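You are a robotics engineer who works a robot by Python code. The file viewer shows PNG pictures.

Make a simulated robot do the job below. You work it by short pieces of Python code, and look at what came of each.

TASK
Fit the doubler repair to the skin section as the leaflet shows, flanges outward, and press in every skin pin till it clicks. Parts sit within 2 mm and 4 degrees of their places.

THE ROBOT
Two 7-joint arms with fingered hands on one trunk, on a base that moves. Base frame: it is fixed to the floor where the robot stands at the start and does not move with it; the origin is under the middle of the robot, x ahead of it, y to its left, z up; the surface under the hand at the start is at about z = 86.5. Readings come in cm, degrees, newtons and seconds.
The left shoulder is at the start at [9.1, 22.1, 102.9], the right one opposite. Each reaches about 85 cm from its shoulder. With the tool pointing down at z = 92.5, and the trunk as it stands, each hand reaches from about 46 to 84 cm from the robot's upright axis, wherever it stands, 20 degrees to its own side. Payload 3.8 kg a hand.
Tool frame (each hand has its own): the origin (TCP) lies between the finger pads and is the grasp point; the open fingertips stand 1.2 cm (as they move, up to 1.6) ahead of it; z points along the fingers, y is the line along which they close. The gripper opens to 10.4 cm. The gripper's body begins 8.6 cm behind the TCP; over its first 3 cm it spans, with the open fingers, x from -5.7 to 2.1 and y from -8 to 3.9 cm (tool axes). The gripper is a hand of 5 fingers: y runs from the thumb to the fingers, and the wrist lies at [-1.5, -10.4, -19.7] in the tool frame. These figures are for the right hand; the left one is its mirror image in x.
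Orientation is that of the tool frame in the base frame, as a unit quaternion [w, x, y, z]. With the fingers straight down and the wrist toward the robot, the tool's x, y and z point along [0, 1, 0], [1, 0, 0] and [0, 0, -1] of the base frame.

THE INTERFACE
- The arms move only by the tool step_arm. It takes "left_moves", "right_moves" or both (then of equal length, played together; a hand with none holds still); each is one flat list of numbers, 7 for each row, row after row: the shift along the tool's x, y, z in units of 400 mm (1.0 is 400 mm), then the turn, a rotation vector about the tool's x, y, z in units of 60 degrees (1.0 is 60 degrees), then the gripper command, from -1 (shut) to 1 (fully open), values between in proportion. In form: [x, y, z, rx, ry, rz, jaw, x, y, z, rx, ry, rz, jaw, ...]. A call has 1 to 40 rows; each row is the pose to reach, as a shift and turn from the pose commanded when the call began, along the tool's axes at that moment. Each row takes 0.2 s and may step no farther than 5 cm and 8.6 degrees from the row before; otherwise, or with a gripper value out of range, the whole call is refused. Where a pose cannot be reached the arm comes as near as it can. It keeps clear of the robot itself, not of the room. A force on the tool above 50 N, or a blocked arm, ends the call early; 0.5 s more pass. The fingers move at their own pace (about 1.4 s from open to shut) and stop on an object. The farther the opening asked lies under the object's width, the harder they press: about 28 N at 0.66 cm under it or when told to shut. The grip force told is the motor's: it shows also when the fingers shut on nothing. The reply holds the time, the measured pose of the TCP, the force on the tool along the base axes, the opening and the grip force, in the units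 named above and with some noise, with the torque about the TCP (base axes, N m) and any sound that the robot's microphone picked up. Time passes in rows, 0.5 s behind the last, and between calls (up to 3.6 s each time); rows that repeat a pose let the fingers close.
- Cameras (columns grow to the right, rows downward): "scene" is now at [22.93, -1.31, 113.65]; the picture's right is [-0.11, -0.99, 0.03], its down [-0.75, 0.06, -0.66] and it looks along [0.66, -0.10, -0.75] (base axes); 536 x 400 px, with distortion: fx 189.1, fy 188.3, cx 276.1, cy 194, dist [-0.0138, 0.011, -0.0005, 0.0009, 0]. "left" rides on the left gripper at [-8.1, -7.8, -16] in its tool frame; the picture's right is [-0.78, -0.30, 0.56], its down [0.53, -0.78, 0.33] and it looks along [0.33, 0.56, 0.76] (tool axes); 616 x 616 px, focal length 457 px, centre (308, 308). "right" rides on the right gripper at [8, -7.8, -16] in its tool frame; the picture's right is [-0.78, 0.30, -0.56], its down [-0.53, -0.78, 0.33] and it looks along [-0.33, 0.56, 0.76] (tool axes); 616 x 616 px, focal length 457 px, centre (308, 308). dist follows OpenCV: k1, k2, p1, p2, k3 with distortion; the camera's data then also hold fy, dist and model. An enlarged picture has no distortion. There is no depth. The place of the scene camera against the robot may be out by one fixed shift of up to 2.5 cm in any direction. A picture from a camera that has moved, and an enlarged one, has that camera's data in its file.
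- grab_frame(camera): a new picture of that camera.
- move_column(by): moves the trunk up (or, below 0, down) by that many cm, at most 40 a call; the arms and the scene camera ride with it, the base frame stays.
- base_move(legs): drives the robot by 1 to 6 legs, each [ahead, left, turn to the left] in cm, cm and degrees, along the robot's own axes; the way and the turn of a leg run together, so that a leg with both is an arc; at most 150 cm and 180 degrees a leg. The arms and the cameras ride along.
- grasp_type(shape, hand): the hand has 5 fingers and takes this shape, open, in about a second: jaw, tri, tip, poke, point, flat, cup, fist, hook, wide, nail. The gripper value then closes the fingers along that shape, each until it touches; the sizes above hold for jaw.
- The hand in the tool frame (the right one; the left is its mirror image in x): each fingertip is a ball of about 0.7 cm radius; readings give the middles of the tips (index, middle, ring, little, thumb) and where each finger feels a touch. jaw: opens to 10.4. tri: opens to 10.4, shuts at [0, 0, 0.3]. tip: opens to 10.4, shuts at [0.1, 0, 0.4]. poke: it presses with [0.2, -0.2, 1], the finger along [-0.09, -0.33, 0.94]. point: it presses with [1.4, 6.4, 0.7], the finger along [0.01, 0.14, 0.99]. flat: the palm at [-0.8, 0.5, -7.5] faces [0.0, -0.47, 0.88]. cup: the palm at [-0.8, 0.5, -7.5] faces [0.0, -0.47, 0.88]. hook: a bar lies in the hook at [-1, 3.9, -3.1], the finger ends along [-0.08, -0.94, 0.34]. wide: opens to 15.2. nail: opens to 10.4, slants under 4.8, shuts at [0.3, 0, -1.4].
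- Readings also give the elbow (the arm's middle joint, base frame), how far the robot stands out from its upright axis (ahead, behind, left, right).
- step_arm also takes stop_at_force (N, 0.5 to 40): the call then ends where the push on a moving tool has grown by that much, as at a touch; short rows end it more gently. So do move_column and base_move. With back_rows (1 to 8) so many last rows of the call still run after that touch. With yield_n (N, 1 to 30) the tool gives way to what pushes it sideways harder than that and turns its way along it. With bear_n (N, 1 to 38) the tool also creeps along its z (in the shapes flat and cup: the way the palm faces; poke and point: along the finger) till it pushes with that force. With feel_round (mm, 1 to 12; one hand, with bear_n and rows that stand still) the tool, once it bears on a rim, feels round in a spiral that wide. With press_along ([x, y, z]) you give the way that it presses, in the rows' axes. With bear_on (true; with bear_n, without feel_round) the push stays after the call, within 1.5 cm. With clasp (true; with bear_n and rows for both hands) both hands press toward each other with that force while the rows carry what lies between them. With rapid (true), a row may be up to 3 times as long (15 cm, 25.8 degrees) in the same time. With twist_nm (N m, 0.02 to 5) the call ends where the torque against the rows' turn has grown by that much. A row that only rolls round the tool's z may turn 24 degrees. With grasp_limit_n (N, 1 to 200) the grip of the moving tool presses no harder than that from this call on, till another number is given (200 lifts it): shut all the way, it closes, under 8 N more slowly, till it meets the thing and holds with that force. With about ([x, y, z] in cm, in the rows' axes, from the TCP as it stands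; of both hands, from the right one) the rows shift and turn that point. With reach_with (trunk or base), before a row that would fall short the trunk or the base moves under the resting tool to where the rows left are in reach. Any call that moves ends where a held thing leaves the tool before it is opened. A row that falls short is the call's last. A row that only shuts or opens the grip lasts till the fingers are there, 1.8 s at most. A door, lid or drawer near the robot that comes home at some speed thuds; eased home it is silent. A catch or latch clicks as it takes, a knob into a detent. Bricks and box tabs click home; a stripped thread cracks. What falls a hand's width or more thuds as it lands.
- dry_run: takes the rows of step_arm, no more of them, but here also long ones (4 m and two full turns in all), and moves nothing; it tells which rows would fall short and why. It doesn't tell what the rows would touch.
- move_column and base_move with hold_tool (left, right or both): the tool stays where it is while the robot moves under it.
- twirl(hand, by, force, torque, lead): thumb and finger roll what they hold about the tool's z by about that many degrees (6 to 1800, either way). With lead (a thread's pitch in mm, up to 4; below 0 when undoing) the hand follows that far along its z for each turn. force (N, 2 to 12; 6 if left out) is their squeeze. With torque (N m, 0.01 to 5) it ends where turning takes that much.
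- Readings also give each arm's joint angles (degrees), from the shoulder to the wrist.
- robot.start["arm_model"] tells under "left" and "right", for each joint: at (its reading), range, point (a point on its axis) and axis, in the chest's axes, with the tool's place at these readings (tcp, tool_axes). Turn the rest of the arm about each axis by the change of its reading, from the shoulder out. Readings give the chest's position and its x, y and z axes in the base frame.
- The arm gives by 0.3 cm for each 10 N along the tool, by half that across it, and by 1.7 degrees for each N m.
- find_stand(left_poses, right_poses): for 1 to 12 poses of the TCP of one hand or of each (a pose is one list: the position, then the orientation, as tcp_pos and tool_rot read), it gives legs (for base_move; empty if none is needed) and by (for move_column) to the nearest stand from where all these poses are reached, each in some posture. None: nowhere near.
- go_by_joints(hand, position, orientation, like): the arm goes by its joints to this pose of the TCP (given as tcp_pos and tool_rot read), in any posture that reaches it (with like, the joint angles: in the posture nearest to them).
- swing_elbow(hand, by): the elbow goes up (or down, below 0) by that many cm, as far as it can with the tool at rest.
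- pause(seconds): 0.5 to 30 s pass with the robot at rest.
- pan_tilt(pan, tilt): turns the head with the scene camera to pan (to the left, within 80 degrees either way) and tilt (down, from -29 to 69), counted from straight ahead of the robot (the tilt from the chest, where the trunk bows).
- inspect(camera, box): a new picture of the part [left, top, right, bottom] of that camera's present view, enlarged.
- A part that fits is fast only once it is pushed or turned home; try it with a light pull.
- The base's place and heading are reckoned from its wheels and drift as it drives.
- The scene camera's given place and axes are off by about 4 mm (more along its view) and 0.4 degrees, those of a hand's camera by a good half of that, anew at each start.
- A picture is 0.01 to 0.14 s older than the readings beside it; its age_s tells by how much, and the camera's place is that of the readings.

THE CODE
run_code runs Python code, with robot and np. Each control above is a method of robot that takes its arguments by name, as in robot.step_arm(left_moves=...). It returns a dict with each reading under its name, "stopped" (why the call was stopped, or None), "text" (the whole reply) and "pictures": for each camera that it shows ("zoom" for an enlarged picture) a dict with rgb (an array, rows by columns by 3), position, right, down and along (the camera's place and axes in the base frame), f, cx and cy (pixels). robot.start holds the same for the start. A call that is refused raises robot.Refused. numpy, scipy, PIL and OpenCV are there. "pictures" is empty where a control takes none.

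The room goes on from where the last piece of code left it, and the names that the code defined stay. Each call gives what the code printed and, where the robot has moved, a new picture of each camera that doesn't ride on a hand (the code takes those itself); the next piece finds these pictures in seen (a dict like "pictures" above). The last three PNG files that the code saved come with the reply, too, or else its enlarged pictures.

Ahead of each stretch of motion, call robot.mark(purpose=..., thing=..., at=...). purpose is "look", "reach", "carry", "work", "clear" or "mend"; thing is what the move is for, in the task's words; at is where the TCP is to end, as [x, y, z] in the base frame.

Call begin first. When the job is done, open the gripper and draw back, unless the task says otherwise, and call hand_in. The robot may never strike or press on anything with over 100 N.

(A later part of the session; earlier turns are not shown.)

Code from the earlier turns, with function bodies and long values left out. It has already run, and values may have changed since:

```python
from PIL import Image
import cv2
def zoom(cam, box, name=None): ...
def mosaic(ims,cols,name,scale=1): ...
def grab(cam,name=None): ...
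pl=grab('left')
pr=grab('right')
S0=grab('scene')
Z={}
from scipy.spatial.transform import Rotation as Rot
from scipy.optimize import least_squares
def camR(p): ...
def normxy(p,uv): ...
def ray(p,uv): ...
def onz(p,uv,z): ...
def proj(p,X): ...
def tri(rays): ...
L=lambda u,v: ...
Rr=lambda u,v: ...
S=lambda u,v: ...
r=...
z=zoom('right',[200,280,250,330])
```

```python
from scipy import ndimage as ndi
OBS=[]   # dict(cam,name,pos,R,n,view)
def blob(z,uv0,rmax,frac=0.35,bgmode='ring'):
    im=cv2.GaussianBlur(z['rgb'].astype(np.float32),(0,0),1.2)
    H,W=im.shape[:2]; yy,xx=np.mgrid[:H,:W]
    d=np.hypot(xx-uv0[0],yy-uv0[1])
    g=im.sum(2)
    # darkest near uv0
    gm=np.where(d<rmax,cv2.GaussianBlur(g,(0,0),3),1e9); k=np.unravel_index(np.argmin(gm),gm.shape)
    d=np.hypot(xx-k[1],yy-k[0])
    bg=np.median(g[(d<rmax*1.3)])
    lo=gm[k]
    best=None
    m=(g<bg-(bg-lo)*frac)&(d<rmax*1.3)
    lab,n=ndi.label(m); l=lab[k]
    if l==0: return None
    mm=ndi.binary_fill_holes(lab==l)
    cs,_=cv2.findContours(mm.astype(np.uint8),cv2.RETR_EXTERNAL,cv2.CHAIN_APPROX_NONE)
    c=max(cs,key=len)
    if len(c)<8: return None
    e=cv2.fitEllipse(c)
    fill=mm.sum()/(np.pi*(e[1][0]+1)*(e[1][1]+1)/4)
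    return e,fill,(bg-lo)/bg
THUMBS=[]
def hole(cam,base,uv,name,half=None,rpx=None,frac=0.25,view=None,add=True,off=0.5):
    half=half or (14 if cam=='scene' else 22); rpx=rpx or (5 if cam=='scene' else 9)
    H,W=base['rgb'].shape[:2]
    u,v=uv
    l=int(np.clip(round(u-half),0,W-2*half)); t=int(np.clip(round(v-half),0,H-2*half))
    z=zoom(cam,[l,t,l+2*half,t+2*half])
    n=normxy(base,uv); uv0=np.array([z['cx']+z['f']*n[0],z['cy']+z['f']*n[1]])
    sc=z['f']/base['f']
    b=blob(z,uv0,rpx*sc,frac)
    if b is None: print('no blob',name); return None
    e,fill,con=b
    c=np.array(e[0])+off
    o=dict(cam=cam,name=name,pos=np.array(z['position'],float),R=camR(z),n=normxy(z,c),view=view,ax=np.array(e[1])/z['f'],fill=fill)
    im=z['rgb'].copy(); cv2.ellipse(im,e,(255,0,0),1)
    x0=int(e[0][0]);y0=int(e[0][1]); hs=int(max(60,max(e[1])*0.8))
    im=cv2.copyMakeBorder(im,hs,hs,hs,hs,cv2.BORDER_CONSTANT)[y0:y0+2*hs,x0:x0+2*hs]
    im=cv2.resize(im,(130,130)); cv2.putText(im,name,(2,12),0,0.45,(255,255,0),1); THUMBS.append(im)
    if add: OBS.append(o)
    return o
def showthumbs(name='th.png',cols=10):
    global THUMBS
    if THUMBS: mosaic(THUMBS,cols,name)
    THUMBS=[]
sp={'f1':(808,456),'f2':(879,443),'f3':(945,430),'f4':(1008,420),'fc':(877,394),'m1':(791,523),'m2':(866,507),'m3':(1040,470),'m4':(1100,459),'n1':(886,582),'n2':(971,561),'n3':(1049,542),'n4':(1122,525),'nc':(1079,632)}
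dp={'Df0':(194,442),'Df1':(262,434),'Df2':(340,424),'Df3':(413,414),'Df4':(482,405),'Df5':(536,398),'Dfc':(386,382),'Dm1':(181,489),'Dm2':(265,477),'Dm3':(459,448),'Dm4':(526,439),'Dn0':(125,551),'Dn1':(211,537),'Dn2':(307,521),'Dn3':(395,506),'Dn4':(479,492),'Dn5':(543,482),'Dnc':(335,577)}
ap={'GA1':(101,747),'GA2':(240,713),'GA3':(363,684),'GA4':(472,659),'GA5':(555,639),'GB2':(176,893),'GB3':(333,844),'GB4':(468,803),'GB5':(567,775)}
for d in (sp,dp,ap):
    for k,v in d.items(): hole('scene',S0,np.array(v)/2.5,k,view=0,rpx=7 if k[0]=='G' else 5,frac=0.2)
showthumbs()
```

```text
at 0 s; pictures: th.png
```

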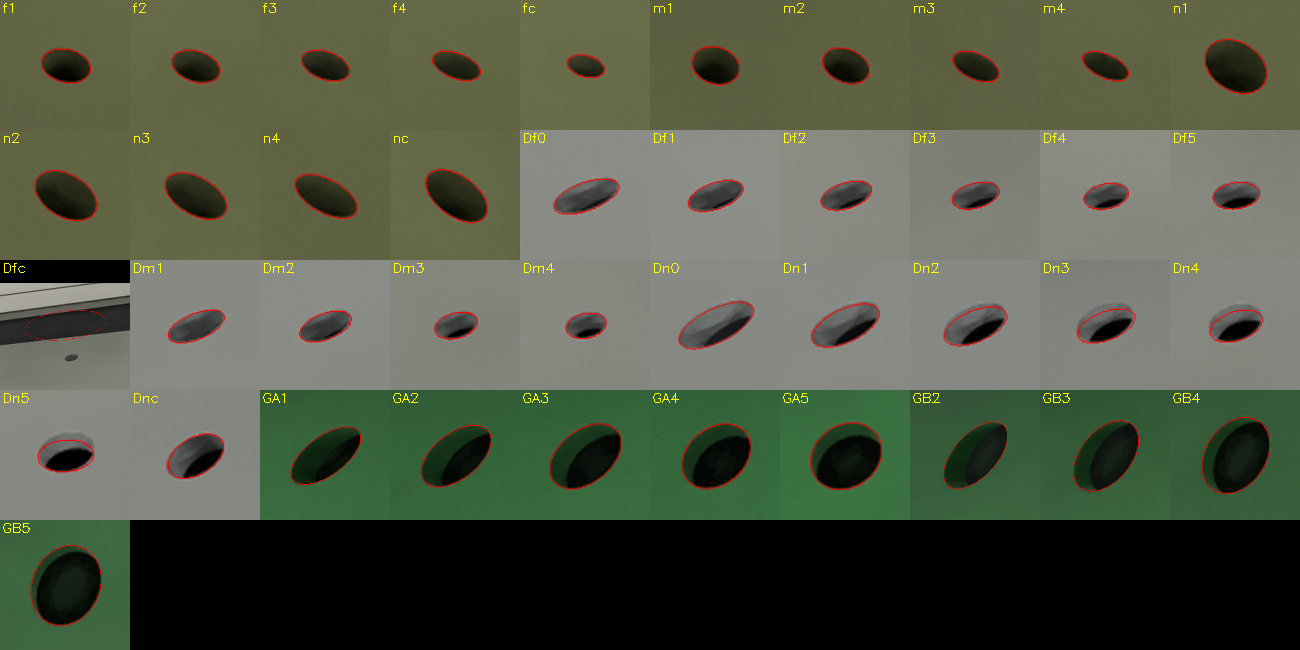

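```python
OBS=[o for o in OBS if o['name'] not in ('Dfc','Dn2','Dn3','Dn4','Dn5')]
hole('scene',S0,np.array(dp['Dfc'])/2.5,'Dfc',view=0,rpx=2.3,frac=0.2)
for k in ('Dn2','Dn3','Dn4','Dn5'): hole('scene',S0,np.array(dp[k])/2.5,k,view=0,frac=0.07)
def z2b(z,base,uv):
    n=normxy(z,uv); return proj(base,base['position']+camR(base)@np.array([n[0],n[1],1])*30)
zf=Z['s_far']
for k,v in {'A0':(915,775),'A1':(940,799),'A2':(973,831),'A3':(1011,868),'A4':(1053,908),'A5':(1092,945),'B0':(1152,877),'B1':(1216,876),'B2':(1293,874),'B3':(1368,872),'B4':(1442,871),'B5':(1502,870)}.items():
    hole('scene',S0,z2b(zf,S0,((v[0]-804)/1.5,(v[1]-594)/1.5)),k,view=0,rpx=1.3,frac=0.35,half=10)
for k,v in {'A0':(589,32),'A1':(619,48),'A2':(661,70),'A3':(708,95),'A4':(762,124),'f1':(756,596),'m1':(776,735)}.items():
    hole('left',pl,np.array(v)/1.3,k,view=1,rpx=5 if k[0]=='A' else 9,frac=0.3)
for k,v in {'A0':(1059,82),'A1':(1046,106),'A2':(1030,138),'A3':(1011,173),'A4':(991,212),'A5':(974,246),'B0':(1081,241),'B1':(1118,268),'B2':(1160,300),'B3':(1199,329),'m4':(809,487)}.items():
    hole('right',pr,(np.array(v)-[801,0])/1.3,k,view=2,rpx=4 if k[0]!='m' else 6,frac=0.3)
hole('left',pl,np.array((544,594))/1.3,'sFL',view=1,rpx=4,frac=0.5)
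hole('right',pr,np.array((968-801,375))/1.3,'sFR',view=2,rpx=3,frac=0.5)
hole('right',pr,np.array((822-801,707))/1.3,'sNR',view=2,rpx=5,frac=0.5)
hole('scene',S0,np.array((657,416))/2.5,'sFL',view=0,rpx=1.8,frac=0.5)
hole('scene',S0,np.array((1048,358))/2.5,'sFR',view=0,rpx=1.5,frac=0.5)
hole('scene',S0,np.array((771,749))/2.5,'sNL',view=0,rpx=4,frac=0.5)
for k in dp:
    X=onz(S0,np.array(dp[k])/2.5,86.7); print(k,X,proj(pl,X)*1.3)
showthumbs()
```

```text
Df0 [54.22 33.83 86.7 ] [177.5 724.5]
Df1 [54.83 29.19 86.7 ] [211.57 698.25]
Df2 [55.65 23.55 86.7 ] [255.04 663.65]
Df3 [56.54 17.97 86.7 ] [300.44 626.52]
Df4 [57.35 12.38 86.7 ] [348.73 588.07]
Df5 [58.01  7.8  86.7 ] [390.49 554.92]
Dfc [61.34 21.6  86.7 ] [260.18 589.62]
Dm1 [49.11 31.98 86.7 ] [197.27 782.93]
Dm2 [49.88 26.77 86.7 ] [238.79 751.74]
Dm3 [51.97 13.24 86.7 ] [357.81 660.98]
Dm4 [52.63  8.06 86.7 ] [408.77 624.34]
Dn0 [43.79 32.27 86.7 ] [201.92 861.03]
Dn1 [44.48 27.67 86.7 ] [240.84 833.74]
Dn2 [45.34 22.06 86.7 ] [291.06 798.12]
Dn3 [46.22 16.5  86.7 ] [343.97 760.14]
Dn4 [47.09 10.82 86.7 ] [401.85 719.26]
Dn5 [47.71  6.24 86.7 ] [451.85 685.29]
Dnc [40.57 18.52 86.7 ] [341.97 862.98]
at 0 s; pictures: th.png
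```

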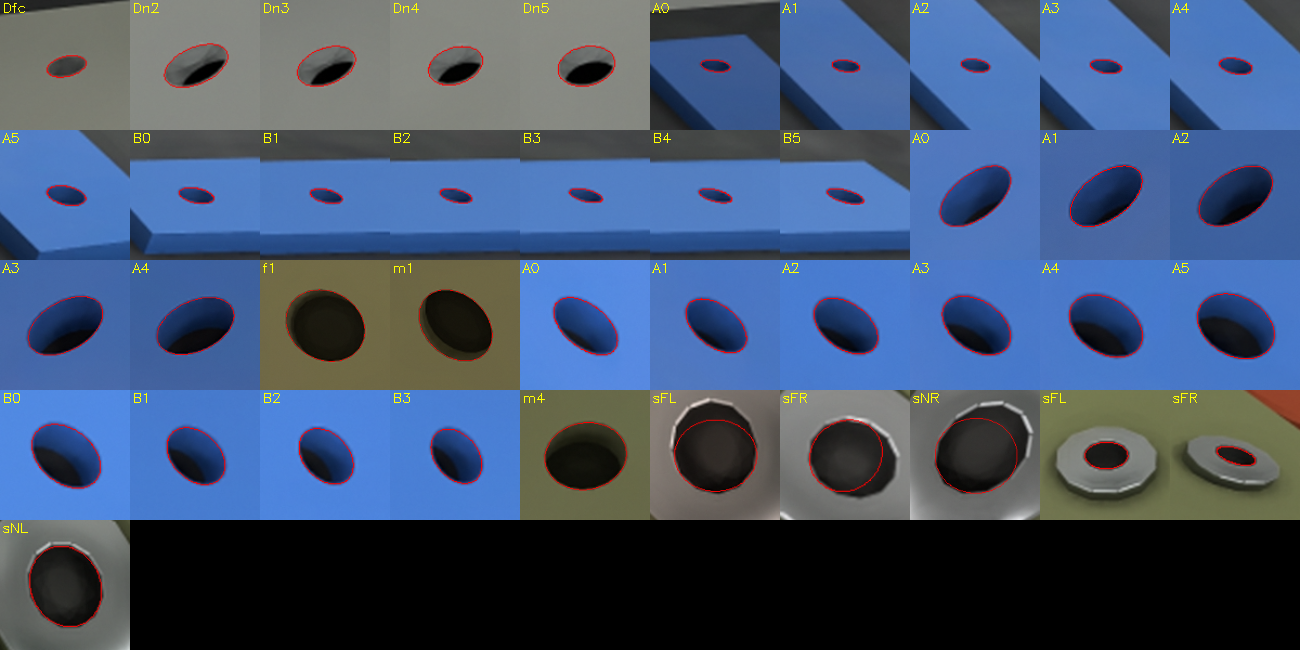

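```python
OBS=[o for o in OBS if not (o['name'] in ('sFL','sFR','sNR') and o['cam']!='scene')]
hole('left',pl,np.array((544,594))/1.3,'sFL',view=1,rpx=5.5,frac=0.6)
hole('right',pr,np.array((968-801,375))/1.3,'sFR',view=2,rpx=4,frac=0.6)
for k,v in {'Df5':(407,559),'Df2':(273,665),'Df1':(231,699),'Df0':(198,725),'Dm1':(219,782),'Dn3':(366,761)}.items():
    hole('left',pl,np.array(v)/1.3,k,view=1,rpx=7,frac=0.12)
showthumbs()
def Rz(a): 
    c,s=np.cos(a),np.sin(a); return np.array([[c,-s,0],[s,c,0],[0,0,1]])
# local frame of skin: X away from robot (far), Y to left (long direction)
def local(name,P):
    a=[P['a3'],P['a2'],P['a1'],-P['a1'],-P['a2'],-P['a3']]
    n=name
    if n[0]=='D': part='D'; n=n[1:]
    elif n[:2] in('GA','GB'): return n[:2],np.array([0,a[int(n[2])],0])
    elif n[0] in 'AB' and n[1].isdigit(): return n[0],np.array([0,a[int(n[1])],0])
    else: part='S'
    if n=='fc': return part,np.array([P['e'],0,0])
    if n=='nc': return part,np.array([-P['e'],0,0])
    if n[0]=='f': return part,np.array([P['b'],a[int(n[1])],0])
    if n[0]=='n': return part,np.array([-P['b'],a[int(n[1])],0])
    if n[0]=='m': return part,np.array([0,[0,P['c2'],P['c1'],-P['c1'],-P['c2']][int(n[1])],0])
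    if n[0]=='s': return part,np.array([P['sx']*(1 if n[1]=='F' else -1),P['sy']*(1 if n[2]=='L' else -1),P['sz']])
    if n[0]=='t': return part,np.array([P['b']*(1 if n[1]=='F' else -1),P['a3']*(1 if n[2]=='L' else -1),P['tz']])
P=dict(a1=2.8,a2=8.4,a3=13,b=5.2,e=10.4,c1=6.8,c2=12,sx=12,sy=17,sz=0.2,tz=2.0)
for part,v in dict(S=(41,-22,90.5,0.15),D=(51,20,86.5,0.15),A=(81,-30,85.3,-1.42),B=(72,-52,85.3,-0.5),GA=(34,17,86.5,.15),GB=(27,17,86.5,.15)).items():
    for k,x in zip('xyzw',v): P[part+'_'+k]=x
for c in ('scene','left','right'):
    for k in range(6): P[c+str(k)]=0.
def world(name,P):
    if name+'_X' in P: return np.array([P[name+'_X'],P[name+'_Y'],P[name+'_Z']])
    part,l=local(name,P)
    return np.array([P[part+'_x'],P[part+'_y'],P[part+'_z']])+Rz(P[part+'_w'])@l
def corr(cam,pos,R,P):
    t=np.array([P[cam+str(k)] for k in range(3)]); w=np.array([P[cam+str(k)] for k in range(3,6)])
    R2=R@Rot.from_rotvec(np.radians(w)).as_matrix()
    if cam=='scene': return pos+t+R@np.array([P.get('sch'+str(k),0) for k in range(3)]),R2
    return pos+R@t,R2
def res_obs(o,P):
    pos,R=corr(o['cam'],o['pos'],o['R'],P)
    c=R.T@(world(o['name'],P)-pos)
    return (c[:2]/c[2]-o['n'])*c[2]   # cm
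def BA(P,obs,extra=None,fixed=(),sig=0.015,verbose=True):
    keys=[k for k in P if k not in fixed]
    def f(x):
        Q=dict(P);Q.update(zip(keys,x))
        r=[res_obs(o,Q)/(sig*o.get('s',1)) for o in obs]
        pr_=[Q['scene'+str(k)]/1.3 for k in range(3)]+[Q['scene'+str(k)]/0.3 for k in range(3,6)]
        for c in ('left','right'): pr_+=[Q[c+str(k)]/0.17 for k in range(3)]+[Q[c+str(k)]/0.17 for k in range(3,6)]
        pr_+=[Q['sch'+str(k)]/0.3 for k in range(3) if 'sch0' in Q]
        pr_+=[(Q[k]-P[k])/100 for k in keys]
        if extra: pr_+=list(extra(Q))
        return np.concatenate(r+[np.array(pr_)])
    s=least_squares(f,[P[k] for k in keys],loss='soft_l1',f_scale=3)
    Q=dict(P);Q.update(zip(keys,s.x))
    sd=dict(zip(keys,np.sqrt(np.diag(np.linalg.pinv(s.jac.T@s.jac)))))
    if verbose:
        rr=np.array([np.linalg.norm(res_obs(o,Q)) for o in obs]); print('rms',np.sqrt((rr**2).mean()).round(4),[(o['name'],o['view'],round(x,3)) for o,x in zip(obs,rr) if x>sig*3*o.get('s',1)])
    return Q,sd
P,sd=BA(P,OBS,extra=lambda Q:[(Q['A_z']-Q['B_z'])/0.01,(Q['tz']-2)/1])
print('; '.join(f"{k} {P[k] if not k.endswith('_w') else np.degrees(P[k]):.2f}±{sd[k]:.2f}" for k in P))
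```

```text
rms 0.0076 [('Dn3', 1, np.float64(0.057))]
a1 2.69±0.03; a2 8.07±0.08; a3 12.45±0.13; b 4.98±0.05; e 9.96±0.10; c1 6.48±0.07; c2 11.46±0.12; sx 10.96±0.11; sy 17.14±0.17; sz 0.20±0.01; tz 2.00±1.00; S_x 41.44±0.14; S_y -22.25±0.13; S_z 90.07±0.41; S_w 9.00±0.00; D_x 50.22±0.20; D_y 17.82±0.47; D_z 86.77±0.45; D_w 8.57±0.00; A_x 80.57±0.46; A_y -29.93±0.16; A_z 85.47±0.46; A_w -81.59±0.00; B_x 76.12±0.42; B_y -51.66±0.30; B_z 85.48±0.46; B_w -0.21±0.00; GA_x 33.27±0.16; GA_y 15.29±0.44; GA_z 86.77±0.45; GA_w 9.00±0.00; GB_x 26.58±0.19; GB_y 14.23±0.43; GB_z 86.78±0.45; GB_w 8.98±0.00; scene0 0.75±0.20; scene1 -1.17±0.27; scene2 -1.41±0.22; scene3 0.08±0.03; scene4 -0.15±0.07; scene5 -0.00±0.08; left0 0.13±0.15; left1 -0.11±0.14; left2 0.18±0.16; left3 -0.03±0.07; left4 0.03±0.06; left5 0.04±0.09; right0 -0.03±0.15; right1 -0.01±0.14; right2 -0.32±0.14; right3 0.00±0.08; right4 -0.05±0.08; right5 -0.05±0.09
at 0 s; pictures: th.png
```

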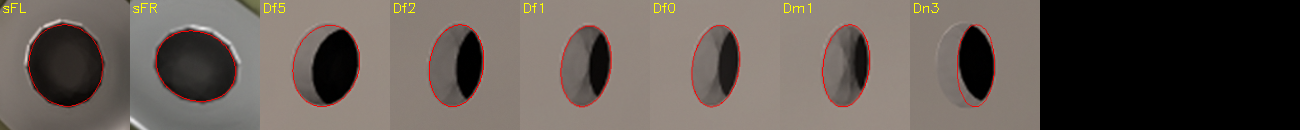

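```python
OBS=[o for o in OBS if not (o['name']=='Dn3' and o['cam']=='left')]
P.update(a1=2.7,a2=8.1,a3=12.5,b=5,e=10,c1=6.5,c2=11.5)
FIX=['a1','a2','a3','b','e','c1','c2']
ex=lambda Q:[(Q['A_z']-Q['B_z'])/0.01,(Q['tz']-2)/1]
P,sd=BA(P,OBS,extra=ex,fixed=FIX)
def showP(pre=''): print('; '.join(f"{k} {P[k] if not k.endswith('_w') else np.degrees(P[k]):.2f}±{sd.get(k,0):.2f}" for k in P if k.startswith(pre)))
showP()
def fixp(cam,p):
    q=dict(p); pos,R=corr(cam,np.array(p['position'],float),camR(p),P)
    q['position']=pos;q['right'],q['down'],q['along']=R.T; return q
def zat(cam,base,X,half,name=None):
    H,W=base['rgb'].shape[:2]
    u,v=proj(fixp(cam,base),X)
    hy=half*(H/W)
    l=int(np.clip(round(u-half),0,W-2*half)); t=int(np.clip(round(v-hy),0,H-2*hy))
    return fixp(cam,zoom(cam,[l,t,l+2*half,t+2*hy],name))
def grid(z,step=50):
    im=z['rgb'].copy()
    for x in range(0,im.shape[1],step):
        cv2.line(im,(x,0),(x,6),(255,255,0),1); cv2.putText(im,str(x),(x+2,16),0,0.35,(255,255,0),1)
    for y in range(step,im.shape[0],step):
        cv2.line(im,(0,y),(6,y),(255,255,0),1); cv2.putText(im,str(y),(8,y+4),0,0.35,(255,255,0),1)
    return im
W=lambda n:world(n,P)
for n in ['FL','NR','NL','FR']: Z['t'+n]=zat('scene',S0,W('t'+n)-[0,0,1],18)
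Z['cut']=zat('scene',S0,[P['S_x'],P['S_y'],P['S_z']],25)
Z['disc']=zat('scene',S0,[61.4,-46.2,87.7],18)
Z['hnd']=zat('scene',S0,[P['D_x'],P['D_y'],P['D_z']+1],36)
Z['ga']=zat('scene',S0,W('GA5')+[1,0,0.5],30)
Z['pin']=zat('scene',S0,[48,-46,89],36)
mosaic([Z[k]['rgb'] for k in ['tFL','tNR','tNL','tFR','cut','disc','hnd','ga','pin']],3,'m1.png')
```

```text
rms 0.0034 []
a1 2.70±0.00; a2 8.10±0.00; a3 12.50±0.00; b 5.00±0.00; e 10.00±0.00; c1 6.50±0.00; c2 11.50±0.00; sx 11.00±0.01; sy 17.20±0.01; sz 0.20±0.01; tz 2.00±1.00; S_x 41.47±0.13; S_y -22.23±0.13; S_z 89.94±0.14; S_w 8.99±0.00; D_x 50.28±0.16; D_y 17.99±0.13; D_z 86.63±0.14; D_w 8.56±0.00; A_x 80.74±0.13; A_y -29.93±0.15; A_z 85.33±0.14; A_w -81.59±0.00; B_x 76.27±0.14; B_y -51.74±0.15; B_z 85.34±0.14; B_w -0.21±0.00; GA_x 33.27±0.15; GA_y 15.46±0.13; GA_z 86.64±0.14; GA_w 9.00±0.00; GB_x 26.56±0.15; GB_y 14.39±0.13; GB_z 86.65±0.14; GB_w 8.98±0.00; scene0 0.72±0.14; scene1 -1.07±0.13; scene2 -1.45±0.14; scene3 0.08±0.03; scene4 -0.15±0.07; scene5 0.00±0.08; left0 0.12±0.13; left1 -0.09±0.13; left2 0.21±0.14; left3 -0.01±0.07; left4 -0.02±0.06; left5 0.04±0.09; right0 0.00±0.13; right1 -0.00±0.13; right2 -0.33±0.14; right3 0.00±0.08; right4 -0.05±0.07; right5 -0.05±0.09
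at 0 s; pictures: m1.png
```

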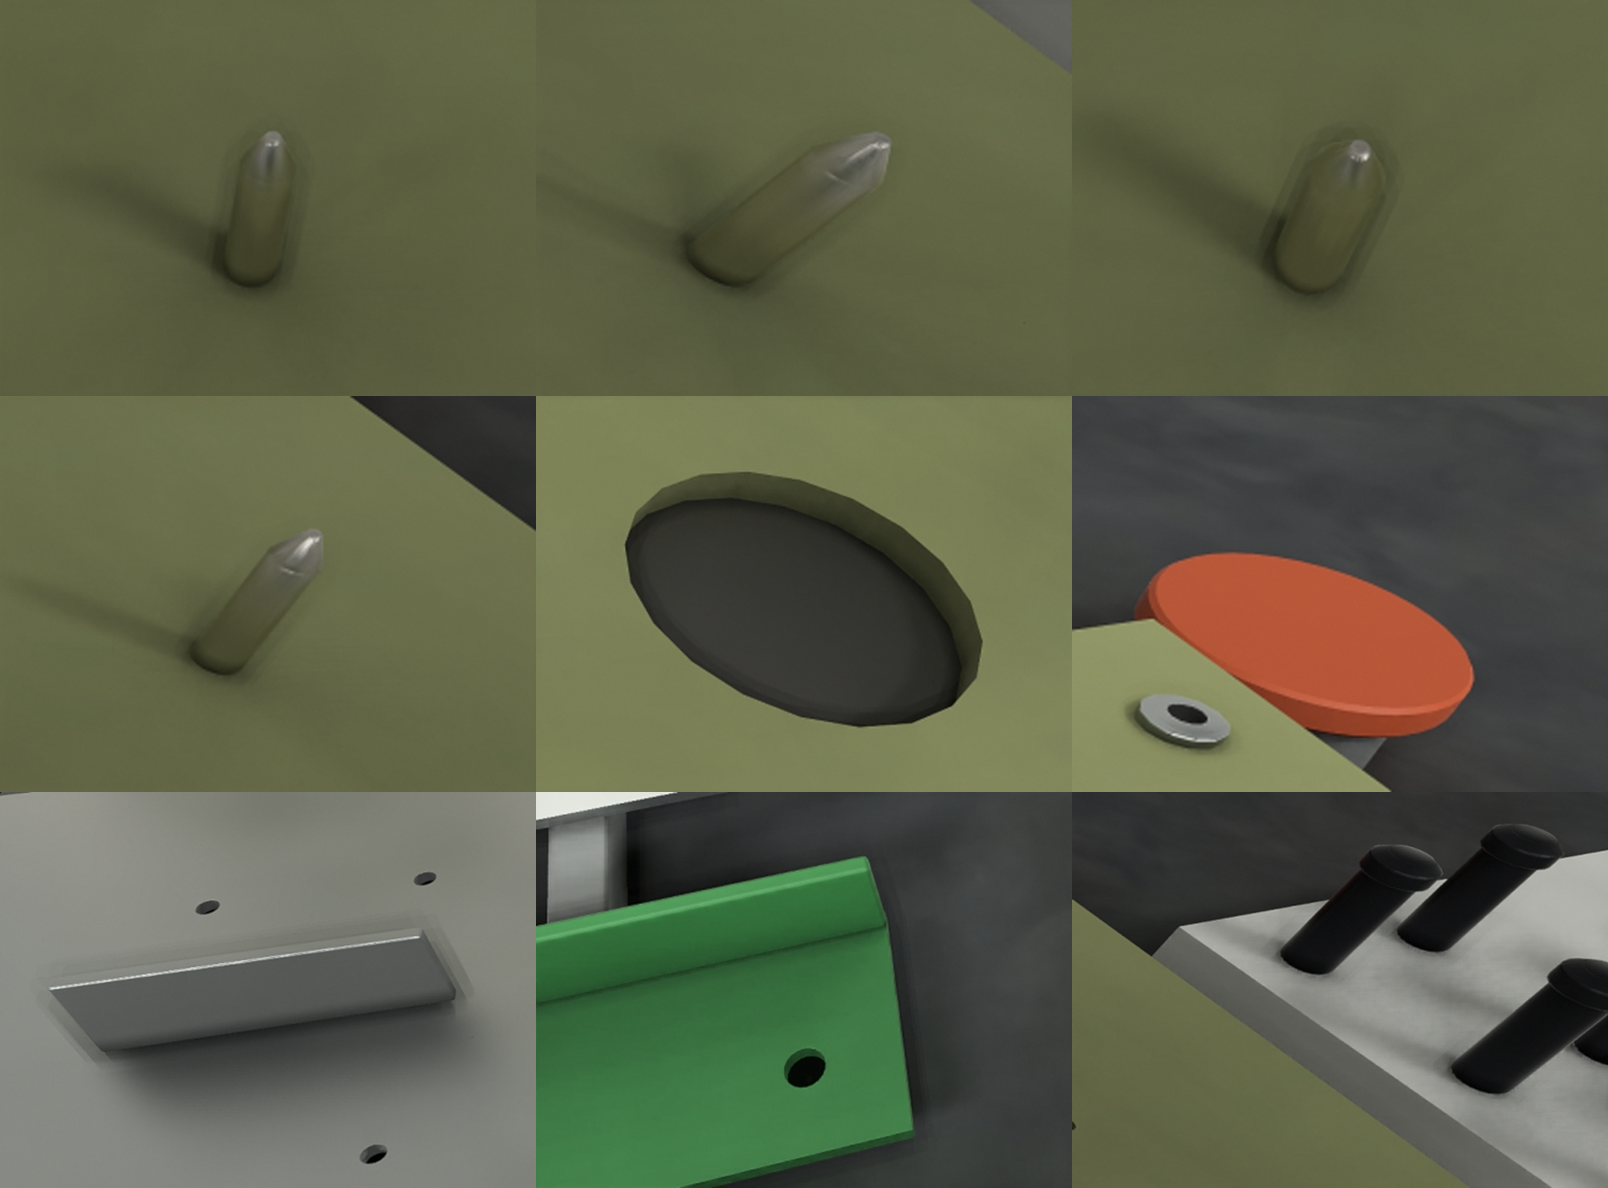

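```python
def M3(k,u,v):
    i=['tFL','tNR','tNL','tFR','cut','disc','hnd','ga','pin'].index(k); return Z[k],(u-536*(i%3),v-396*(i//3))
def vert(z,uv,xy):
    o,d=ray(z,uv); t=np.dot(np.array(xy[:2])-o[:2],d[:2])/np.dot(d[:2],d[:2]); X=o+t*d; return X, np.linalg.norm(X[:2]-xy[:2])
def loc(part,X): return Rz(-P[part+'_w'])@(np.array(X)-[P[part+'_x'],P[part+'_y'],P[part+'_z']])
for k,uv in {'tFL':(273,137),'tNR':(882,141),'tNL':(1358,149),'tFR':(314,535)}.items():
    X,e=vert(*M3(k,*uv),W(k)); print(k,X,e,X[2]-P['S_z'])
X,e=vert(*M3('tNR',845,168),W('tNR'));print('shoulder',X[2]-P['S_z'])
print('dowel dia',np.linalg.norm(onz(*M3('tFL',224,262),P['S_z'])-onz(*M3('tFL',281,266),P['S_z'])))
# hole diameters
for o in OBS:
    if o['view']==0 and o['name'] in('f1','m1','m2','n1','fc','Dn5','Dn4','Dm4','Dnc','GA5','GA4','A5','A4','B0','B1'):
        pos,R=corr(o['cam'],o['pos'],o['R'],P); c=R.T@(W(o['name'])-pos)
        # circle diam estimate by area
        pts=np.array([W(o['name'])+0.2*np.array([np.cos(a),np.sin(a),0]) for a in np.linspace(0,6.28,40)])
        cc=(pts-pos)@R; nn=(cc[:,:2]/cc[:,2:]*1000).astype(np.float32); e=cv2.fitEllipse(nn)
        print(o['name'],round(0.4*np.sqrt(o['ax'][0]*o['ax'][1]*1e6/(e[1][0]*e[1][1])),3),end='; ')
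print()
for uv in [(626,545),(748,472),(982,642),(862,726),(690,661),(900,525)]:
    l=loc('S',onz(*M3('cut',*uv),P['S_z'])); print('cut',l,np.hypot(*l[:2]).round(2))
for dz in (0.3,0.4,0.5,0.6):
    print(dz,[np.hypot(*loc('S',onz(*M3('cut',*uv),P['S_z']-dz))[:2]).round(2) for uv in [(735,498),(832,520),(918,582),(961,667)]])
a=onz(*M3('hnd',104,1051),P['D_z']);b=onz(*M3('hnd',455,998),P['D_z']);print('handle',loc('D',a),loc('D',b),vert(*M3('hnd',51,989),a),vert(*M3('hnd',421,936),b))
a=onz(*M3('ga',913,1130),P['GA_z']);b=onz(*M3('ga',884,925),P['GA_z']);print('ga',loc('GA',a),loc('GA',b),vert(*M3('ga',867,863),b), vert(*M3('ga',913,1138),a))
sf=fixp('scene',S0)
for uv in [(555,354),(581,550),(199,393),(7,660)]: print('dbl',loc('D',onz(sf,np.array(uv)/2.5,P['D_z'])))
for uv in [(626,402),(1043,342),(748,838)]: print('skin',loc('S',onz(sf,np.array(uv)/2.5,P['S_z'])))
zr=fixp('right',Z['r_strips'])
for uv in [(299,837),(354,878),(52,1289),(130,1328)]: print('stripA',loc('A',onz(zr,(uv[0]/1.3,(uv[1]-801)/1.3),P['A_z'])))
for uv in [(357,1225),(325,1268)]: print('stripB',loc('B',onz(zr,(uv[0]/1.3,(uv[1]-801)/1.3),P['B_z'])))
```

```text
tFL [44.45 -9.1  91.94] 0.00031809179269967755 1.994298074253706
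tNR [ 38.47 -35.36  91.92] 0.01293164493227618 1.9735149209016782
tNL [ 34.59 -10.65  91.92] 0.02072082369221841 1.9733726404985106
tFR [ 48.36 -33.79  91.92] 0.004553759979848666 1.972064626093939
shoulder 1.5521239638544841
dowel dia 0.6281428134478241
f1 0.537; fc 0.47; m1 0.461; m2 0.463; n1 0.54; Dm4 0.486; Dnc 0.493; GA4 0.58; GA5 0.636; Dn4 0.587; Dn5 0.645; A4 0.568; A5 0.625; B0 0.624; B1 0.575; 
cut [1.49 2.05 0.  ] 2.53
cut [ 2.42 -0.78  0.  ] 2.54
cut [-1.5  -2.05  0.  ] 2.54
cut [-2.41  0.73  0.  ] 2.52
cut [-0.76  2.44  0.  ] 2.56
cut [ 0.84 -2.42  0.  ] 2.57
0.3 [np.float64(2.25), np.float64(2.25), np.float64(2.23), np.float64(2.4)]
0.4 [np.float64(2.35), np.float64(2.38), np.float64(2.34), np.float64(2.44)]
0.5 [np.float64(2.45), np.float64(2.5), np.float64(2.45), np.float64(2.49)]
0.6 [np.float64(2.55), np.float64(2.63), np.float64(2.56), np.float64(2.54)]
handle [-0.09  3.98  0.  ] [-0.05 -3.95  0.  ] (array([49.6 , 21.91, 88.74]), np.float64(0.001990453661170019)) (array([50.82, 14.08, 88.74]), np.float64(0.006582371666683281))
ga [ -1.4  -14.01   0.  ] [  2.16 -13.96   0.  ] (array([37.6 ,  1.98, 88.65]), np.float64(0.03104290999395931)) (array([34.07,  1.44, 86.36]), np.float64(0.03848092339758225))
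dbl [ 11.35 -14.52   0.  ]
dbl [-11.46 -14.51   0.  ]
dbl [11.65 14.55  0.  ]
dbl [-11.29  14.55   0.  ]
skin [13.43 18.99  0.  ]
skin [ 13.48 -18.92   0.  ]
skin [-13.55  19.15   0.  ]
stripA [-1.36 14.07  0.  ]
stripA [ 1.42 13.95  0.  ]
stripA [ -1.41 -14.03   0.  ]
stripA [  1.41 -13.95   0.  ]
stripB [ 1.45 13.97  0.  ]
stripB [-1.44 14.05  0.  ]
at 0 s; pictures: none, as the robot has not moved
```

```python
for uv in [(840,935),(1340,750),(1100,840)]: print('edge',onz(sf,np.array(uv)/2.5,85.0))
for uv in [(1033,214),(660,242)]: print('far edge',onz(sf,np.array(uv)/2.5,85.0))
for uv in [(218,381),(665,320)]: print('leaflet',onz(sf,np.array(uv)/2.5,85.3))
Zd=zat('right',pr,[61.4,-46.2,87.7],32,'m1.png')
def Rdown(yaw):  # yaw deg: direction of tool y in the base frame
    return Rz(np.radians(yaw))@np.array([[0,1,0],[1,0,0],[0,0,-1.]])
def quat(R):
    q=Rot.from_matrix(R).as_quat(); return [q[3],q[0],q[1],q[2]]
def q2R(q): return Rot.from_quat([q[1],q[2],q[3],q[0]]).as_matrix()
def pose(p,R): return [float(x) for x in list(p)+quat(R)]
def fs(l=None,r=None):
    kw={}
    if l: kw['left_poses']=l
    if r: kw['right_poses']=r
    try: return robot.find_stand(**kw)['text']
    except Exception as e: return repr(e)
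print('stripA R',fs(r=[pose([80.7,-29.9,86.4],Rdown(98.4))]))
print('stripA L',fs(l=[pose([80.7,-29.9,86.4],Rdown(-81.6))]))
print('stripB R',fs(r=[pose([76.3,-51.7,86.4],Rdown(0))]))
print('disc R',fs(r=[pose([61.4,-46.2,88.4],Rdown(0)),pose([41.5,-22.2,91.4],Rdown(0))]))
print('dbl L',fs(l=[pose([50.3,18,88],Rdown(9)),pose([41.5,-22.2,91.4],Rdown(9))]))
print('near R',fs(r=[pose([36.5,-23,91.4],Rdown(9))]))
print('near L',fs(l=[pose([36.5,-23,91.4],Rdown(9))]))
print('GA L',fs(l=[pose([35.5,15.8,88],Rdown(9))]))
print('GB L',fs(l=[pose([28.8,14.7,88],Rdown(9))]))
print('GB L 180',fs(l=[pose([28.8,14.7,88],Rdown(189))]))
print('GA L 180',fs(l=[pose([35.5,15.8,88],Rdown(189))]))
print('near R 180',fs(r=[pose([34.3,-23.4,92],Rdown(189))]))
```

```text
edge [21.78 -9.34 85.  ]
edge [ 26.13 -37.8   85.  ]
edge [ 23.64 -22.61  85.  ]
far edge [103.32 -69.75  85.  ]
far edge [93.72 -6.61 85.  ]
leaflet [63.24 35.38 85.3 ]
leaflet [71.7 -5.7 85.3]
stripA R legs: [[7.5, -30.0, 0.0], [0.0, 0.0, 60.0]]
by: 10.0
stripA L legs: [[7.5, -22.5, 0.0], [0.0, 0.0, -60.0]]
by: 10.0
stripB R legs: [[7.5, -30.0, 0.0]]
by: 0.0
disc R legs: []
by: -10.0
dbl L legs: []
by: 0.0
near R legs: [[-7.5, 0.0, 0.0]]
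by: 0.0
near L legs: []
by: 0.0
GA L legs: []
by: 20.0
GB L legs: [[-15.0, 0.0, 0.0]]
by: 0.0
GB L 180 legs: []
by: 0.0
GA L 180 legs: []
by: 0.0
near R 180 legs: []
by: 0.0
at 0 s; pictures: scene, m1.png
```

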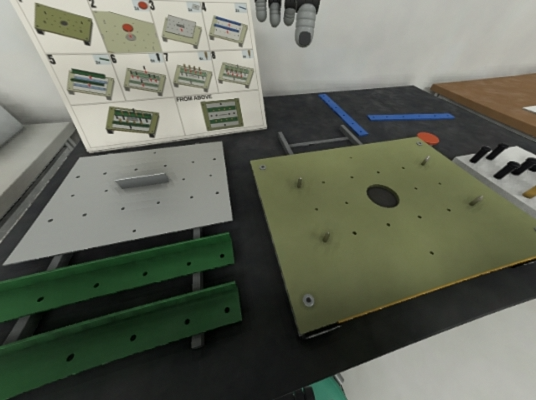

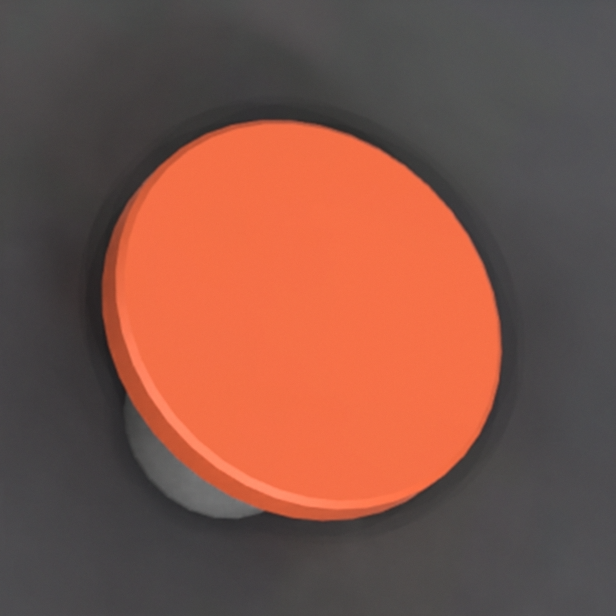

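```python
AM=robot.start['arm_model']
def rotm(a,t):
    K=np.array([[0,-a[2],a[1]],[a[2],0,-a[0]],[-a[1],a[0],0]]); return np.eye(3)+np.sin(t)*K+(1-np.cos(t))*K@K
ARM={h:dict(at=np.array(AM[h]['at']),lo=np.array(AM[h]['range'])[:,0],hi=np.array(AM[h]['range'])[:,1],pt=np.array(AM[h]['point']),ax=np.array([np.array(a)/np.linalg.norm(a) for a in AM[h]['axis']]),tcp=np.array(AM[h]['tcp']),R=np.array(AM[h]['tool_axes']).T) for h in ('left','right')}
def fk(h,q,ch):
    A=ARM[h]; R=ch[1].copy(); t=ch[0].copy(); pts=[];axs=[]
    for i in range(7):
        pts.append(R@A['pt'][i]+t); axs.append(R@A['ax'][i])
        Ri=rotm(A['ax'][i],np.radians(q[i]-A['at'][i])); t=t+R@(A['pt'][i]-Ri@A['pt'][i]); R=R@Ri
    return R@A['tcp']+t,R@A['R'],np.array(pts),np.array(axs)
def chest(r): return np.array(r['chest position'],float),np.array(r['chest axes'],float).T
def ik(h,p,Rt,ch,q0,it=60,margin=1):
    A=ARM[h]; q=np.array(q0,float); lo=A['lo']+margin; hi=A['hi']-margin; q=np.clip(q,lo,hi)
    for _ in range(it):
        x,R,pts,axs=fk(h,q,ch)
        e=np.r_[p-x,20*Rot.from_matrix(Rt@R.T).as_rotvec()]
        if np.linalg.norm(e)<0.02: break
        J=np.vstack([np.cross(axs,x-pts).T,20*axs.T])
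        free=np.ones(7,bool)
        for _2 in range(3):
            Jf=J*free; dq=np.degrees(Jf.T@np.linalg.solve(Jf@Jf.T+2*np.eye(6),e))
            bad=((q<=lo)&(dq<0))|((q>=hi)&(dq>0))
            if not bad.any(): break
            free&=~bad
        dq*=min(1,20/max(1e-9,abs(dq).max())); q=np.clip(q+dq,lo,hi)
    return q,np.linalg.norm(e),pts
CH0=chest(robot.start)
rng=np.random.default_rng(0)
def sols(h,p,Rt,ch,n=10):
    A=ARM[h]; out=[]
    for i in range(n):
        q0=A['at'] if i==0 else rng.uniform(A['lo'],A['hi'])*0.8
        q,e,pts=ik(h,np.array(p,float),Rt,ch,q0,40)
        if e<0.1: out.append((q,pts[3]))
    return out
import time
t0=time.time()
for nm,h,p in [('GB','left',[28.8,14.7,88]),('GA','left',[35.5,15.8,88]),('dbl','left',[50.3,18,88]),('ctr','left',[41.5,-22.2,91.4]),('ctr','right',[41.5,-22.2,91.4]),('near','left',[34.3,-23.4,92]),('near','right',[34.3,-23.4,92]),('disc','right',[61.4,-46.2,88.4]),('pin','right',[42,-52,90])]:
    for dz in (0,15):
        ch=(CH0[0]+[0,0,dz],CH0[1])
        print(nm,h,dz,[y for y in range(-171,190,30) if sols(h,p,Rdown(y),ch,3)])
print(time.time()-t0)
# disc: circle fit from right + scene
def edgepts(z,mask):
    cs,_=cv2.findContours(mask.astype(np.uint8),cv2.RETR_EXTERNAL,cv2.CHAIN_APPROX_NONE); return max(cs,key=len)[:,0,:]+0.5
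def red(z):
    im=z['rgb'].astype(float); return (im[...,0]-im[...,1])>45
cr=edgepts(Zd,red(Zd)); cs_=edgepts(Z['disc'],red(Z['disc']))
cs_=np.array([c for c in cs_ if not (c[0]<275 and c[1]>215)])
def cylsil(z,c,r,z0,z1,ch=0.0):
    a=np.linspace(0,2*np.pi,90,endpoint=False); pts=[]
    for zz,rr in ((z0,r-ch),(z0+ch,r),(z1-ch,r),(z1,r-ch)):
        X=np.c_[c[0]+rr*np.cos(a),c[1]+rr*np.sin(a),np.full(90,zz)]
        cc=(X-z['position'])@camR(z); pts.append(cc[:,:2]/cc[:,2:]*z['f']+[z['cx'],z['cy']])
    return cv2.convexHull(np.vstack(pts).astype(np.float32))
def f(x):
    out=[]
    for z,c in ((Zd,cr[::8]),(Z['disc'],cs_[::6])):
        h=cylsil(z,x[:2],x[2],x[3]-x[4],x[3],0.06); out+=[cv2.pointPolygonTest(h,(float(u),float(v)),True)-0.5 for u,v in c]
    return out
s=least_squares(f,[61.4,-46.2,2.45,87.5,0.5],diff_step=1e-4); print(s.x,np.std(s.fun)); DISC=s.x
```

```text
GB left 0 [-171, -141, 189]
GB left 15 [-171, -141, -111, 159, 189]
GA left 0 [-171, -141, -111, -81, 69, 99, 159, 189]
GA left 15 [-171, -141, -111, -81, 69, 99, 129, 159, 189]
dbl left 0 [-171, -141, -111, -81, -51, -21, 9, 39, 69, 99, 129, 159, 189]
dbl left 15 [-171, -141, -111, -81, -51, -21, 9, 39, 69, 99, 129, 159, 189]
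ctr left 0 [-141, -111, -81, -51, -21, 9]
ctr left 15 [-141, -111, -81, -51, -21, 9]
ctr right 0 [-171, -141, -111, -81, -51, 39, 69, 99, 129, 159, 189]
ctr right 15 [-171, -141, -81, -51, 39, 69, 99, 129, 159, 189]
near left 0 [-141, -111, -81, -51, -21]
near left 15 [-141, -111, -81, -51, -21]
near right 0 [-171, -111, 69, 99, 129, 159]
near right 15 [-141, 69, 99, 129, 159, 189]
disc right 0 [-141, -111, -81, -51, -21, 9, 39, 69]
disc right 15 [-141, -111, -81, -51, -21, 9, 39, 69]
pin right 0 [-171, -141, -111, -81, -51, -21, 9, 39, 69, 99, 159, 189]
pin right 15 [-171, -141, -111, -81, -51, -21, 9, 39, 69, 99, 129, 159, 189]
17.017874240875244
[ 61.94 -46.48   2.5   86.93   0.53] 1.1351449674511513
at 0 s; pictures: none, as the robot has not moved
```

```python
robot.mark(purpose='look',thing='skin pins and skin section',at=[42.5,-45.1,116])
r=robot.pan_tilt(pan=-40,tilt=46)
print(r['text']); LAST=r
S1=grab('scene'); print(S1['position'])
Image.fromarray(cv2.resize(S1['rgb'],None,fx=2.5,fy=2.5,interpolation=cv2.INTER_CUBIC)).save('m2.png')
```

```text
t: 1.4
left_tcp_pos: [49.26, -6.78, 109.53]
left_tool_rot: [0.0, 0.707, 0.708, 0.0]
left_contact_force: [1.1, 0.4, 0.0]
left_ft_torque: [0.0, -0.01, 0.02]
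left_gripper_width: 10.37
left_gripper_force: 0.1
left_shape: jaw
left_fingertips: [[-0.53, 5.83, 0.31], [1.15, 5.84, 0.43], [2.87, 6.06, 0.01], [4.21, 5.73, -1.94], [0.04, -5.96, 0.21]]
left_joint angles: [121.7, 5.9, -60.2, 89.5, 65.5, -115.2, 72.2]
left_elbow: [36.98, 22.67, 111.96]
right_tcp_pos: [42.52, -45.1, 115.97]
right_tool_rot: [0.0, 0.707, 0.707, 0.0]
right_contact_force: [0.0, 0.8, 0.4]
right_ft_torque: [0.02, 0.01, 0.01]
right_gripper_width: 10.38
right_gripper_force: 0.0
right_shape: jaw
right_fingertips: [[0.62, 5.76, 0.29], [-1.12, 5.89, 0.41], [-2.75, 5.94, 0.11], [-4.33, 5.77, -1.88], [-0.02, -5.93, 0.21]]
right_joint angles: [119.1, 77.8, -41.0, 93.5, 86.1, -115.2, 12.7]
right_elbow: [16.18, -50.22, 106.94]
trunk travel left (down, up): [-12.3, 33.4]
robot x, y, heading: [0.19, 0.05, 0.3]
stands out: [56.8, 31.6, 30.0, 56.5]
chest position: [5.42, 0.05, 104.03]
chest axes: [[0.9581, 0.0, -0.2865], [0.0, 1.0, 0.0001], [0.2865, -0.0001, 0.9581]]
head pan, tilt: [-40.0, 45.9]
[ 18.81  -6.37 112.2 ]
at 1 s; pictures: scene, m2.png
```

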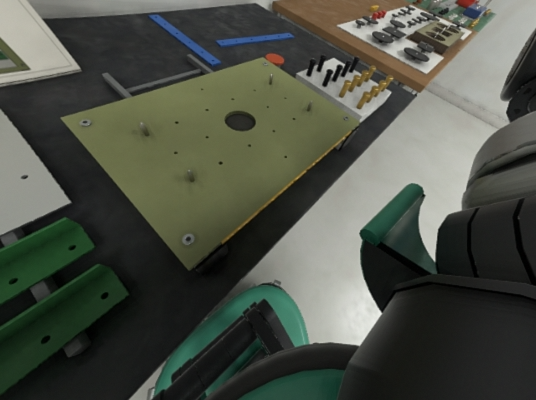

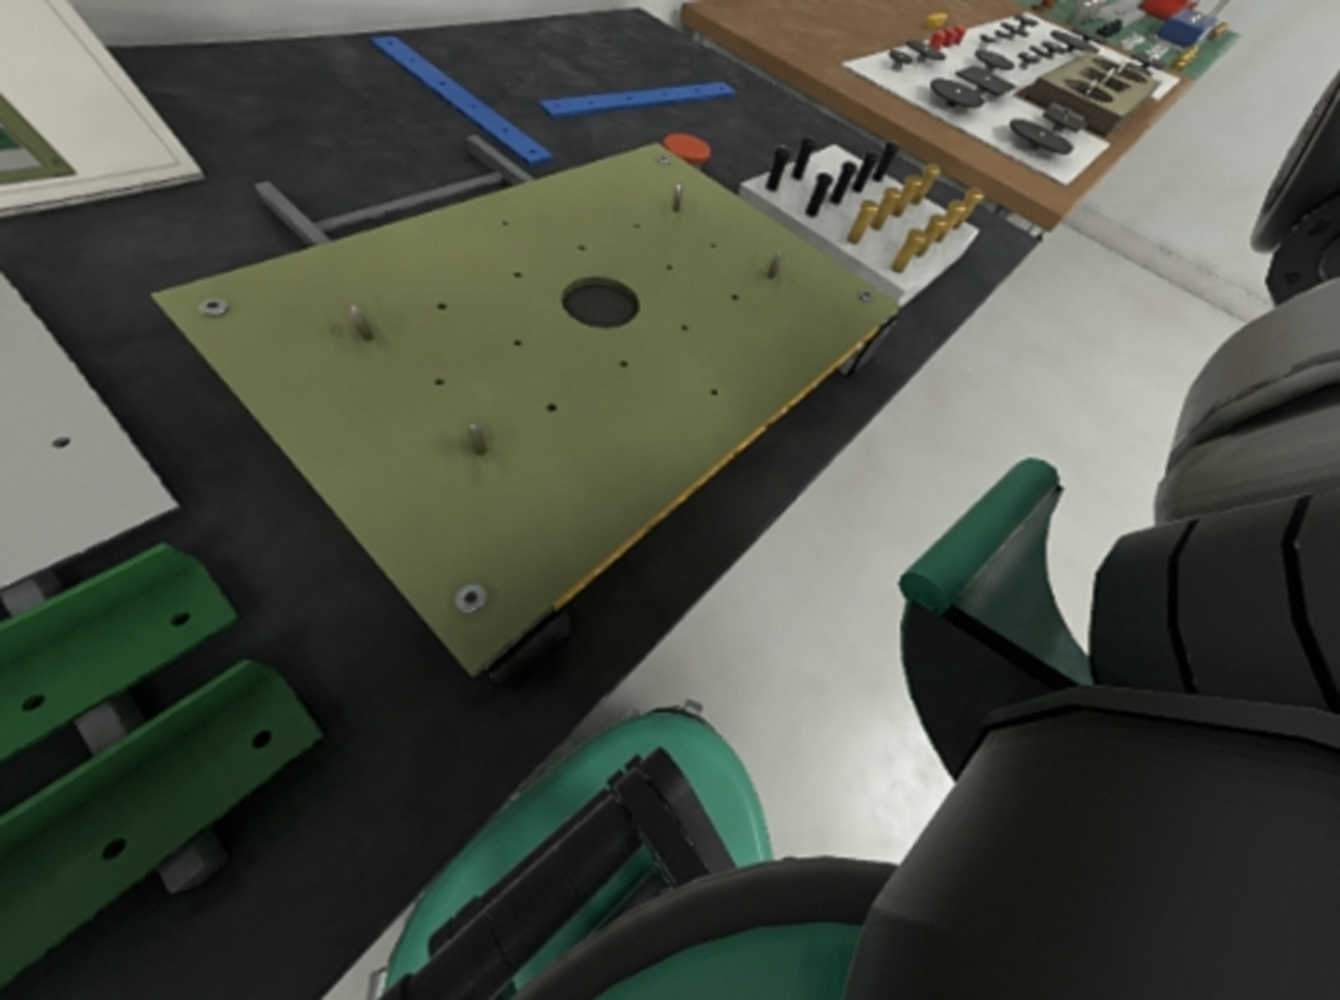

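```python
VIEW=[3]
def measure(cam,names,base=None,frac=None,rmul=1.0,maxerr=0.35,epoch=None,add=True,Pp=None,rad=0.3):
    """find the named holes near their predicted places"""
    Pp=Pp or P
    base=base or grab(cam); bf=fixp(cam,base); H,Wd=base['rgb'].shape[:2]; VIEW[0]+=1; out=[]
    for n in names:
        X=world(n,Pp); c=camR(bf).T@(X-bf['position'])
        if c[2]<3: continue
        u,v=proj(bf,X)
        if not(5<u<Wd-5 and 5<v<H-5) or np.abs(c[:2]/c[2]).max()>1.7: continue
        rp=base['f']*rad/c[2]
        o=hole(cam,base,(u,v),n,half=int(max(10,rp*4)),rpx=rp*1.8*rmul,frac=frac or (0.1 if n[0]=='D' else 0.25),view=VIEW[0],add=False)
        if o is None: continue
        e=np.linalg.norm(res_obs(o,Pp)); dia=max(o['ax'])*c[2]*c[2]/np.linalg.norm(c)
        ok=e<maxerr and 0.85<o['fill']<1.12 and 0.25<dia<0.85
        if not ok: cv2.line(THUMBS[-1],(0,129),(129,0),(255,0,255),1)
        else:
            out.append(o)
    if add: OBS.extend(out)
    return out
SK=list(sp.keys()); STA=['A%d'%i for i in range(6)]; STB=['B%d'%i for i in range(6)]
o=measure('scene',SK+STA+STB+['GA4','GA5','GB4','GB5','Dn5'],S1); print(len(o))
showthumbs()
for k in range(3): P['sch%d'%k]=0.
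P,sd=BA(P,OBS,extra=ex,fixed=FIX); showP()
Z['pin1']=zat('scene',S1,[42,-53,89],52)
Image.fromarray(cv2.resize(Z['pin1']['rgb'],None,fx=2.5,fy=2.5,interpolation=cv2.INTER_CUBIC)).save('m1.png')
```

```text
31
rms 0.0067 []
a1 2.70±0.00; a2 8.10±0.00; a3 12.50±0.00; b 5.00±0.00; e 10.00±0.00; c1 6.50±0.00; c2 11.50±0.00; sx 11.00±0.01; sy 17.20±0.01; sz 0.21±0.01; tz 2.00±1.00; S_x 41.48±0.13; S_y -22.25±0.13; S_z 89.93±0.14; S_w 8.73±0.00; D_x 50.48±0.14; D_y 17.92±0.13; D_z 86.62±0.14; D_w 8.31±0.00; A_x 80.72±0.13; A_y -30.14±0.13; A_z 85.34±0.14; A_w -81.86±0.00; B_x 76.16±0.14; B_y -51.94±0.13; B_z 85.34±0.14; B_w -0.47±0.00; GA_x 33.46±0.14; GA_y 15.46±0.13; GA_z 86.63±0.14; GA_w 8.76±0.00; GB_x 26.74±0.14; GB_y 14.43±0.13; GB_z 86.63±0.15; GB_w 8.74±0.00; scene0 0.99±0.14; scene1 -1.12±0.17; scene2 -1.49±0.31; scene3 0.11±0.02; scene4 0.01±0.04; scene5 0.20±0.03; left0 0.12±0.13; left1 -0.13±0.13; left2 0.23±0.14; left3 0.14±0.04; left4 0.08±0.05; left5 0.23±0.04; right0 -0.03±0.13; right1 0.03±0.13; right2 -0.38±0.15; right3 -0.15±0.05; right4 0.06±0.06; right5 0.14±0.04; sch0 -0.08±0.11; sch1 0.13±0.21; sch2 -0.14±0.17
at 1 s; pictures: th.png, m1.png
```

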